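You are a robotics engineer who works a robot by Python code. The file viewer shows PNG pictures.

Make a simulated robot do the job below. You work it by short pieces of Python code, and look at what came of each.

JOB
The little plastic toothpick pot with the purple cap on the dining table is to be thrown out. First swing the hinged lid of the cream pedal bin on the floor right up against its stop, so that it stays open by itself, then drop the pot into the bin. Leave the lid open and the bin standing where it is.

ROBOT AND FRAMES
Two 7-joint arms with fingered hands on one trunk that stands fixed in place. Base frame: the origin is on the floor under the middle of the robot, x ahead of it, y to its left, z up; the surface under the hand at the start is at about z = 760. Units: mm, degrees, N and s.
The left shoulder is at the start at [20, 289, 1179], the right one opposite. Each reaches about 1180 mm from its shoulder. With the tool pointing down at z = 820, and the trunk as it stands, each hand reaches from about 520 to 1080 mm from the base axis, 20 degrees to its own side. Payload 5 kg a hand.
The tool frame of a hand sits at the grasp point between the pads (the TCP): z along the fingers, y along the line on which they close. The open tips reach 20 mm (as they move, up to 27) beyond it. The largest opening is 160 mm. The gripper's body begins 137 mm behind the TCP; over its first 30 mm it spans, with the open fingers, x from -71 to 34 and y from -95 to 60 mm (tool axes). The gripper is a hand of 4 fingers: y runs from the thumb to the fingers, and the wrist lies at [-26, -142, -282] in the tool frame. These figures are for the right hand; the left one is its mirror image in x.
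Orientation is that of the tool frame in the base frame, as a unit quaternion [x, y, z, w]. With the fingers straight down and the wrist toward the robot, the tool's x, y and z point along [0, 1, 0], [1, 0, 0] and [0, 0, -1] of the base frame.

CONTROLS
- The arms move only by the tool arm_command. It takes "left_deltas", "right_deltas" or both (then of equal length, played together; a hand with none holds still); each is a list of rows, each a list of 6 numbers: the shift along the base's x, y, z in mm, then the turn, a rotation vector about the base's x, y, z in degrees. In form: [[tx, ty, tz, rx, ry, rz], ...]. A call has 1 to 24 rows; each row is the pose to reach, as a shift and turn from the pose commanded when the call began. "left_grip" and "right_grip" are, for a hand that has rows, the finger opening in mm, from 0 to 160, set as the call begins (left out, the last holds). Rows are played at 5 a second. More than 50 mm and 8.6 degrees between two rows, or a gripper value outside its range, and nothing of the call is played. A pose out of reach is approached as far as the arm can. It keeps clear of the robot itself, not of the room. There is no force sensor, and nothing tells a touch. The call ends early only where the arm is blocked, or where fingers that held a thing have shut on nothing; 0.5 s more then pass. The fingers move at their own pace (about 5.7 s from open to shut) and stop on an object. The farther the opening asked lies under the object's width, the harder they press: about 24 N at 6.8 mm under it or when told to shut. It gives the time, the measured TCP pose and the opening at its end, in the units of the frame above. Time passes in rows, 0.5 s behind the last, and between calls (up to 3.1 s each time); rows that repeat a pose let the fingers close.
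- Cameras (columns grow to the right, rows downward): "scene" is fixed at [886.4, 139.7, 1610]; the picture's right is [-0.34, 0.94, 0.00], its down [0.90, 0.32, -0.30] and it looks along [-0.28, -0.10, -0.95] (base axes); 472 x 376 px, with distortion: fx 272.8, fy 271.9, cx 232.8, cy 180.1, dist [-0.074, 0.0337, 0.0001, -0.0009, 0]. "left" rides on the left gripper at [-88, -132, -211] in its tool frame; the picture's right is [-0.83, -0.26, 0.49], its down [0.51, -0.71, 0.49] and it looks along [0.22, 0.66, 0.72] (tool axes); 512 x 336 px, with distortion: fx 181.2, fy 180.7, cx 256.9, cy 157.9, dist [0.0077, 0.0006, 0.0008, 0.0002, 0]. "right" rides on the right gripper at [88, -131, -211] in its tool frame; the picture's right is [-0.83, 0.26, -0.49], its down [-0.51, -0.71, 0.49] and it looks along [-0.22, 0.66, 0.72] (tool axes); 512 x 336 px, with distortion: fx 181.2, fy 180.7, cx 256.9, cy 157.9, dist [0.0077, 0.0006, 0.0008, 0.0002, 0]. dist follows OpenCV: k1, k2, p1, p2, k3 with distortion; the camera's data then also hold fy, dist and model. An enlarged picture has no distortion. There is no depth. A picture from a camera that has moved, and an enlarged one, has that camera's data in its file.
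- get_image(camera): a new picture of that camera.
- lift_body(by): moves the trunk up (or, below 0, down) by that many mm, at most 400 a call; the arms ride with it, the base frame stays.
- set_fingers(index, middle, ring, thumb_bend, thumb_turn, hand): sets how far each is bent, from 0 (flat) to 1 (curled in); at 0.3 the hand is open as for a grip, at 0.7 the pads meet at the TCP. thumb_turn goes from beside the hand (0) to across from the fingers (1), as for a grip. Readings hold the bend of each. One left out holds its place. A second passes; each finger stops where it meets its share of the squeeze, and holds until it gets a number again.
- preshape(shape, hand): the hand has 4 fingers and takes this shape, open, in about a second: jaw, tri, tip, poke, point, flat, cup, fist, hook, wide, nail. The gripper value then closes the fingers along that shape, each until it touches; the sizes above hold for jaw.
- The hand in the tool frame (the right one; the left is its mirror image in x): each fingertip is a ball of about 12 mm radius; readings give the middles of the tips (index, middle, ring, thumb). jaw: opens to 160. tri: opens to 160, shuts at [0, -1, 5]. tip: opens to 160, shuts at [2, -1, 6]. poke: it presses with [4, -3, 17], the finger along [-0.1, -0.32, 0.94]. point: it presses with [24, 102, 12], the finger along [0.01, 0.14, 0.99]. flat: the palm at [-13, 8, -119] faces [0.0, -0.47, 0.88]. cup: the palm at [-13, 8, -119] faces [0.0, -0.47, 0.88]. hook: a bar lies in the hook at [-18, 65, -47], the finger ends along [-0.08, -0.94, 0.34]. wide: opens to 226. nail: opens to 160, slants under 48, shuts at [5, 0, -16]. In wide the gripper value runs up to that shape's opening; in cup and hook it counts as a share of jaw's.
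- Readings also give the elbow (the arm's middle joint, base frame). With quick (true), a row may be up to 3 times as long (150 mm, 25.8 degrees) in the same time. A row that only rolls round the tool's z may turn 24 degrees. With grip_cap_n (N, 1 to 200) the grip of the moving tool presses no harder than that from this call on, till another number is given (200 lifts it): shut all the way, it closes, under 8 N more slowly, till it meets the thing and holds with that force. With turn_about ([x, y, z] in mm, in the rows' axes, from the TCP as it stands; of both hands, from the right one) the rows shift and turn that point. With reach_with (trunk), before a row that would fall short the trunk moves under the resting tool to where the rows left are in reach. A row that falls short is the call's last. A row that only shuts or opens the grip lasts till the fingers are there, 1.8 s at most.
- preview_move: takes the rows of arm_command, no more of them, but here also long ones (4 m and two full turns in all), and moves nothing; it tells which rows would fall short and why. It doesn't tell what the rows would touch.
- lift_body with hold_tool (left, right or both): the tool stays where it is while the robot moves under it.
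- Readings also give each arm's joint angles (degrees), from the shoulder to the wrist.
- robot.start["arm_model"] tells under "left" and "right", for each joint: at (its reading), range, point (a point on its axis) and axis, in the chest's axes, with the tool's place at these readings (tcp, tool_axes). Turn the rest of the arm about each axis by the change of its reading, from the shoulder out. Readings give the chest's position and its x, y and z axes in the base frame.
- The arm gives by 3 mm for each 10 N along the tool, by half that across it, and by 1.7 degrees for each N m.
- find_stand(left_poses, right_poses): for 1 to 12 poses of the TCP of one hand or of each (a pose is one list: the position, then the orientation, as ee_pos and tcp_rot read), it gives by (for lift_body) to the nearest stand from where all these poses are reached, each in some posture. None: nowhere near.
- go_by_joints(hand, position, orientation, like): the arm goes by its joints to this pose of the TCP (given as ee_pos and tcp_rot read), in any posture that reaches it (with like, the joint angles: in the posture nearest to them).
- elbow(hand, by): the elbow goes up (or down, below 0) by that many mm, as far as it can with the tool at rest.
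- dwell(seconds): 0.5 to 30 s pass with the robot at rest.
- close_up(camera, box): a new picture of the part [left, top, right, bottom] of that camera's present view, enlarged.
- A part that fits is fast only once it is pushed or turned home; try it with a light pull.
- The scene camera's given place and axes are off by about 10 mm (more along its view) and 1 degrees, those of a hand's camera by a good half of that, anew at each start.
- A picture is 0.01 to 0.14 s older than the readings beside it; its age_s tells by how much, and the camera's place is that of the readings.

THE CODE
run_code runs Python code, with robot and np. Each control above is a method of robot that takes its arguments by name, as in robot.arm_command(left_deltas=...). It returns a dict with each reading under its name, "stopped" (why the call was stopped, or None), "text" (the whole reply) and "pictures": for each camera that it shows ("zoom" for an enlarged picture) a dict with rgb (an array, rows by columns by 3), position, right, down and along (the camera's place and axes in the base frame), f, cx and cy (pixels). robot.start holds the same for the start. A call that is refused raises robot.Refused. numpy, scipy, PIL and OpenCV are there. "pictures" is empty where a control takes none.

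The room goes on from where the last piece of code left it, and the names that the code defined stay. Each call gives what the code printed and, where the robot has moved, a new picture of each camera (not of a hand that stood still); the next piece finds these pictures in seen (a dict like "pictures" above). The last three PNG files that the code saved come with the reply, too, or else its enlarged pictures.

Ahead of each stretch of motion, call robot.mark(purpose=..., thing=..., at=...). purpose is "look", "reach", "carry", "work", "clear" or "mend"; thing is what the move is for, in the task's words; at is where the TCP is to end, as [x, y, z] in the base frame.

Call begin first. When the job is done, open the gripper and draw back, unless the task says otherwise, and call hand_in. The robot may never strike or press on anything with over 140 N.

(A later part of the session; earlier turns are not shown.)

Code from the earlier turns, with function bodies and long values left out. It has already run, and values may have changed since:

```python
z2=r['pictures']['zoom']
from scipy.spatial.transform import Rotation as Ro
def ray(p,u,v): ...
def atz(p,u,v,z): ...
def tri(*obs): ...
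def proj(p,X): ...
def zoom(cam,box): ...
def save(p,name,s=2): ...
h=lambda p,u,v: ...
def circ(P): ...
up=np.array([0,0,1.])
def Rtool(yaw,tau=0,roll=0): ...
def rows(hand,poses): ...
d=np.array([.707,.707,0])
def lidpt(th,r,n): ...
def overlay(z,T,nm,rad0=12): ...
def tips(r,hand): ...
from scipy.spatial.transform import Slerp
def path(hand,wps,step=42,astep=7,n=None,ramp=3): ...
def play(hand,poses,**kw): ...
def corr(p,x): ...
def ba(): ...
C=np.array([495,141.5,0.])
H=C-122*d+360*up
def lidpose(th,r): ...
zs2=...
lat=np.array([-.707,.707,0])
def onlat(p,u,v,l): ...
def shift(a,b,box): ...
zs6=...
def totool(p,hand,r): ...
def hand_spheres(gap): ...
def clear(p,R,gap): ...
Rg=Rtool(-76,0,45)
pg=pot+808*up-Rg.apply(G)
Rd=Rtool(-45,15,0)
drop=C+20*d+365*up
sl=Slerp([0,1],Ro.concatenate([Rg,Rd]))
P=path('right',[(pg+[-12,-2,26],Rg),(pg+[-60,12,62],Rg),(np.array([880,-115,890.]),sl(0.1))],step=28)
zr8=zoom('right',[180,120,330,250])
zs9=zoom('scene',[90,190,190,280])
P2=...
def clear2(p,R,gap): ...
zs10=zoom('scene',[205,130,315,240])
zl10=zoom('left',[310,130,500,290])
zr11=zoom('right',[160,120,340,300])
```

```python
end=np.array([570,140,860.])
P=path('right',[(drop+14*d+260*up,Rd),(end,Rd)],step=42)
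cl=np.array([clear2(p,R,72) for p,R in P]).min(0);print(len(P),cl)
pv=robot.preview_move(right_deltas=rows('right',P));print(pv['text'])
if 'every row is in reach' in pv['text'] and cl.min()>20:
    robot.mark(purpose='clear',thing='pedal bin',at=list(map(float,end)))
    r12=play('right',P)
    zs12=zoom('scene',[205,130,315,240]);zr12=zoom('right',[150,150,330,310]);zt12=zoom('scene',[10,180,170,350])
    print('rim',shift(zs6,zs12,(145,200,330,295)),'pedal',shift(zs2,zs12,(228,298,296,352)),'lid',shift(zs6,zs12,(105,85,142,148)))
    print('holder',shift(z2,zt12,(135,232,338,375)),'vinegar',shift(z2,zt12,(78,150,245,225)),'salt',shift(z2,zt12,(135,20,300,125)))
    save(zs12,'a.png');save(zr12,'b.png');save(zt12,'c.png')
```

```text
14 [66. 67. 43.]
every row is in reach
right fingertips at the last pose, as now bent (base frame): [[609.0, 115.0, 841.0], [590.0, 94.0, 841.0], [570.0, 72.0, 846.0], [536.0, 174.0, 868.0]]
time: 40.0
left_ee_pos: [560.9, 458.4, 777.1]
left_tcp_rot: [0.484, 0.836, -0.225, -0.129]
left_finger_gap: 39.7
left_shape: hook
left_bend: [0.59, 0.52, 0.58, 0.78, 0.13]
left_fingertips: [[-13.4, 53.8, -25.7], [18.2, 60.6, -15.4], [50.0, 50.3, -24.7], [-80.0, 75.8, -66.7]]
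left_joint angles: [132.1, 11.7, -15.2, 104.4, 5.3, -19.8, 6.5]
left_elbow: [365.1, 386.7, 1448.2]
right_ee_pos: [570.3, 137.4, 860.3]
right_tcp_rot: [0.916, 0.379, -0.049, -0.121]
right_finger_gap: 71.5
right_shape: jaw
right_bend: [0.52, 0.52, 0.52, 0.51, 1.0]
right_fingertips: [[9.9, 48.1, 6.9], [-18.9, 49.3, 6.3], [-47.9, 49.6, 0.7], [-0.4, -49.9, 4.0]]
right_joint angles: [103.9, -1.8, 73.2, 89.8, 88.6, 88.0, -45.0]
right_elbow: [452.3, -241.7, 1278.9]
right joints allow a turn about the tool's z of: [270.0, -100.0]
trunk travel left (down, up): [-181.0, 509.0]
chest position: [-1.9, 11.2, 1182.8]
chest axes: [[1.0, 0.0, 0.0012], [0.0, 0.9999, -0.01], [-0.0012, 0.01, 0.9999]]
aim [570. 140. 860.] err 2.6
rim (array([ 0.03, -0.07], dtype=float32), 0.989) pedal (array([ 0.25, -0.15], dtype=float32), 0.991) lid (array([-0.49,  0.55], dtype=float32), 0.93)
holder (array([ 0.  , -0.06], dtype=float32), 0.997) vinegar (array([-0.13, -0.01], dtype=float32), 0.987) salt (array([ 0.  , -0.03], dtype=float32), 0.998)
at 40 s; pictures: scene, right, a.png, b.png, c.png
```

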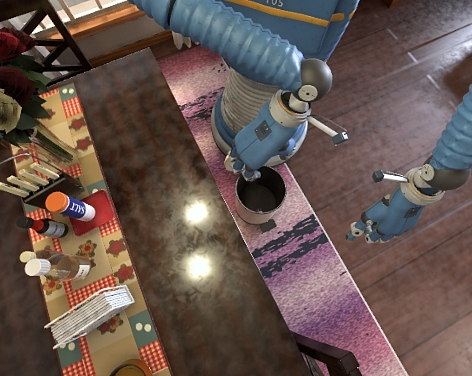

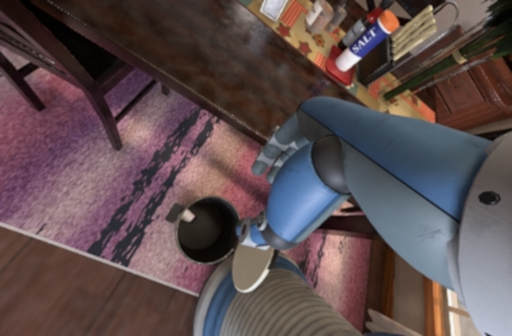

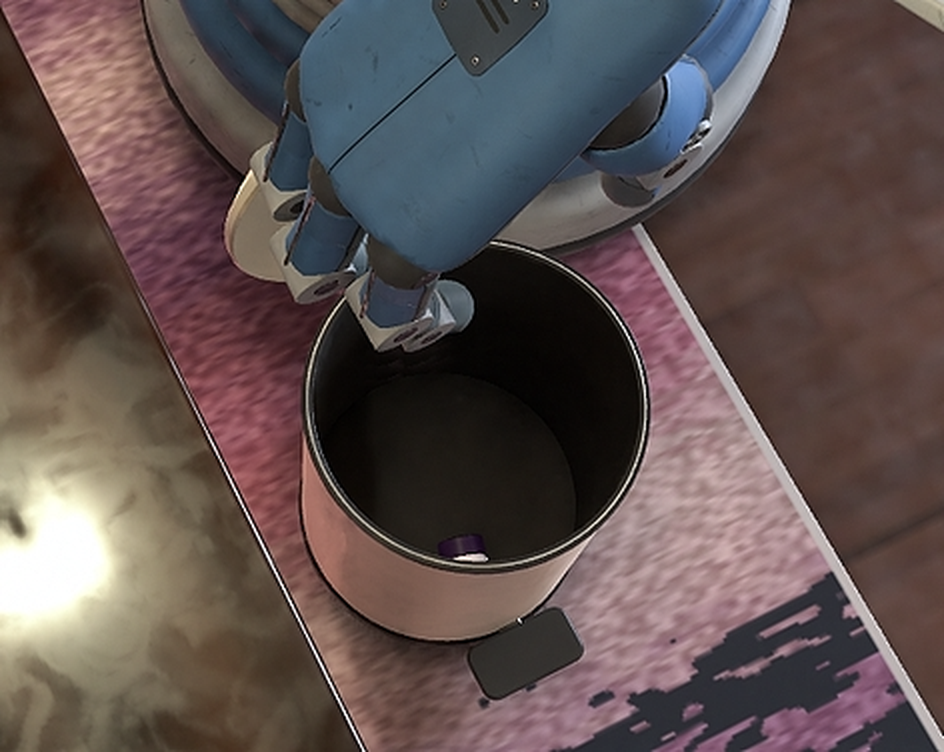

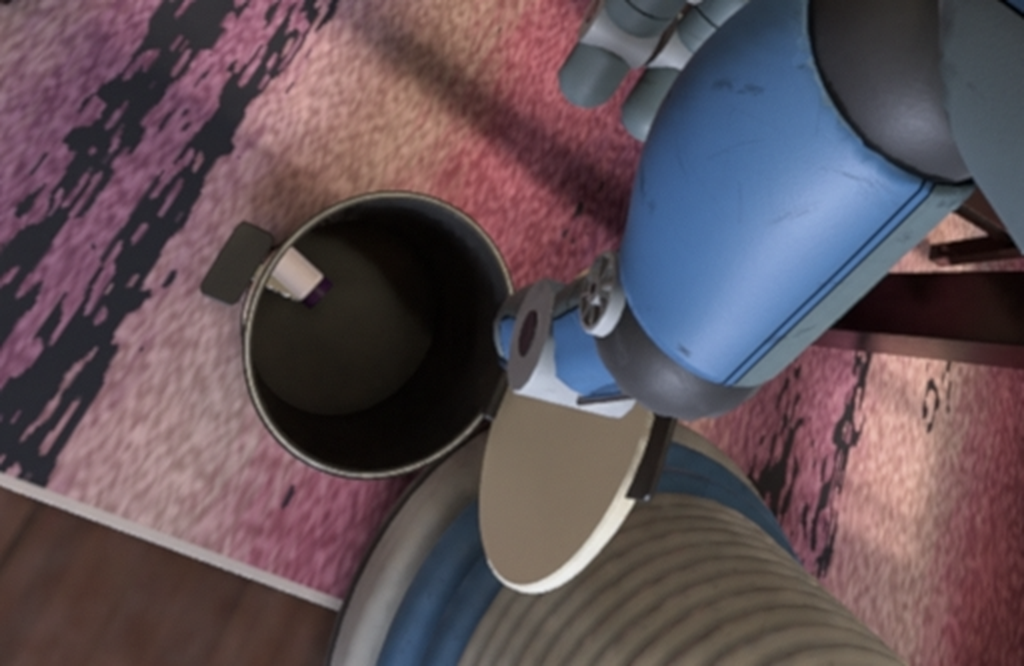

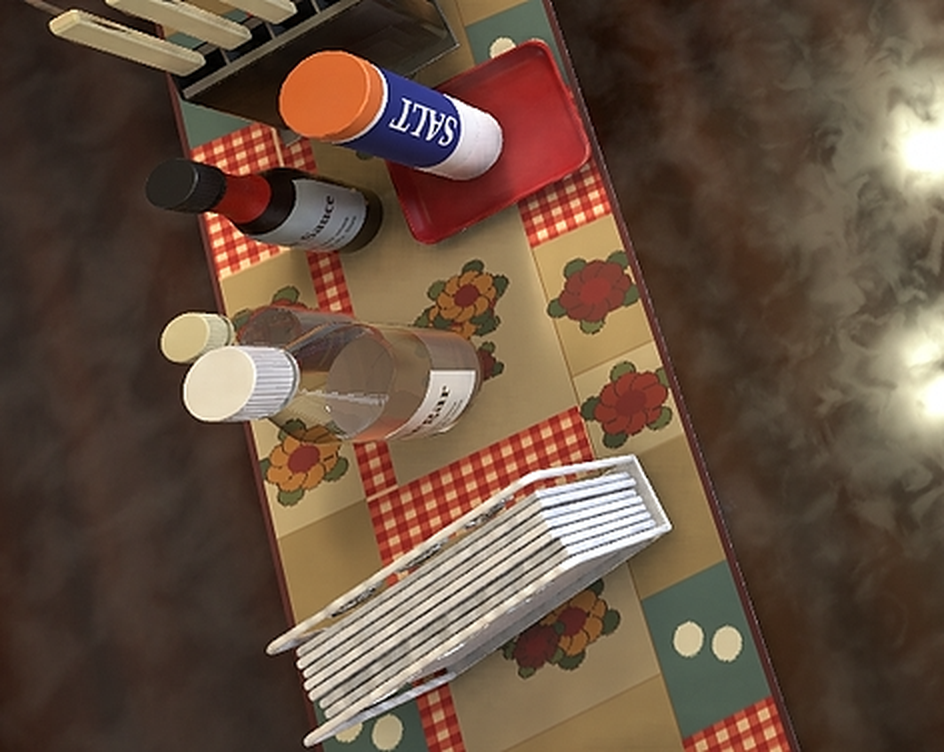

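Request:
hand_in()

```text
Handed in.
```

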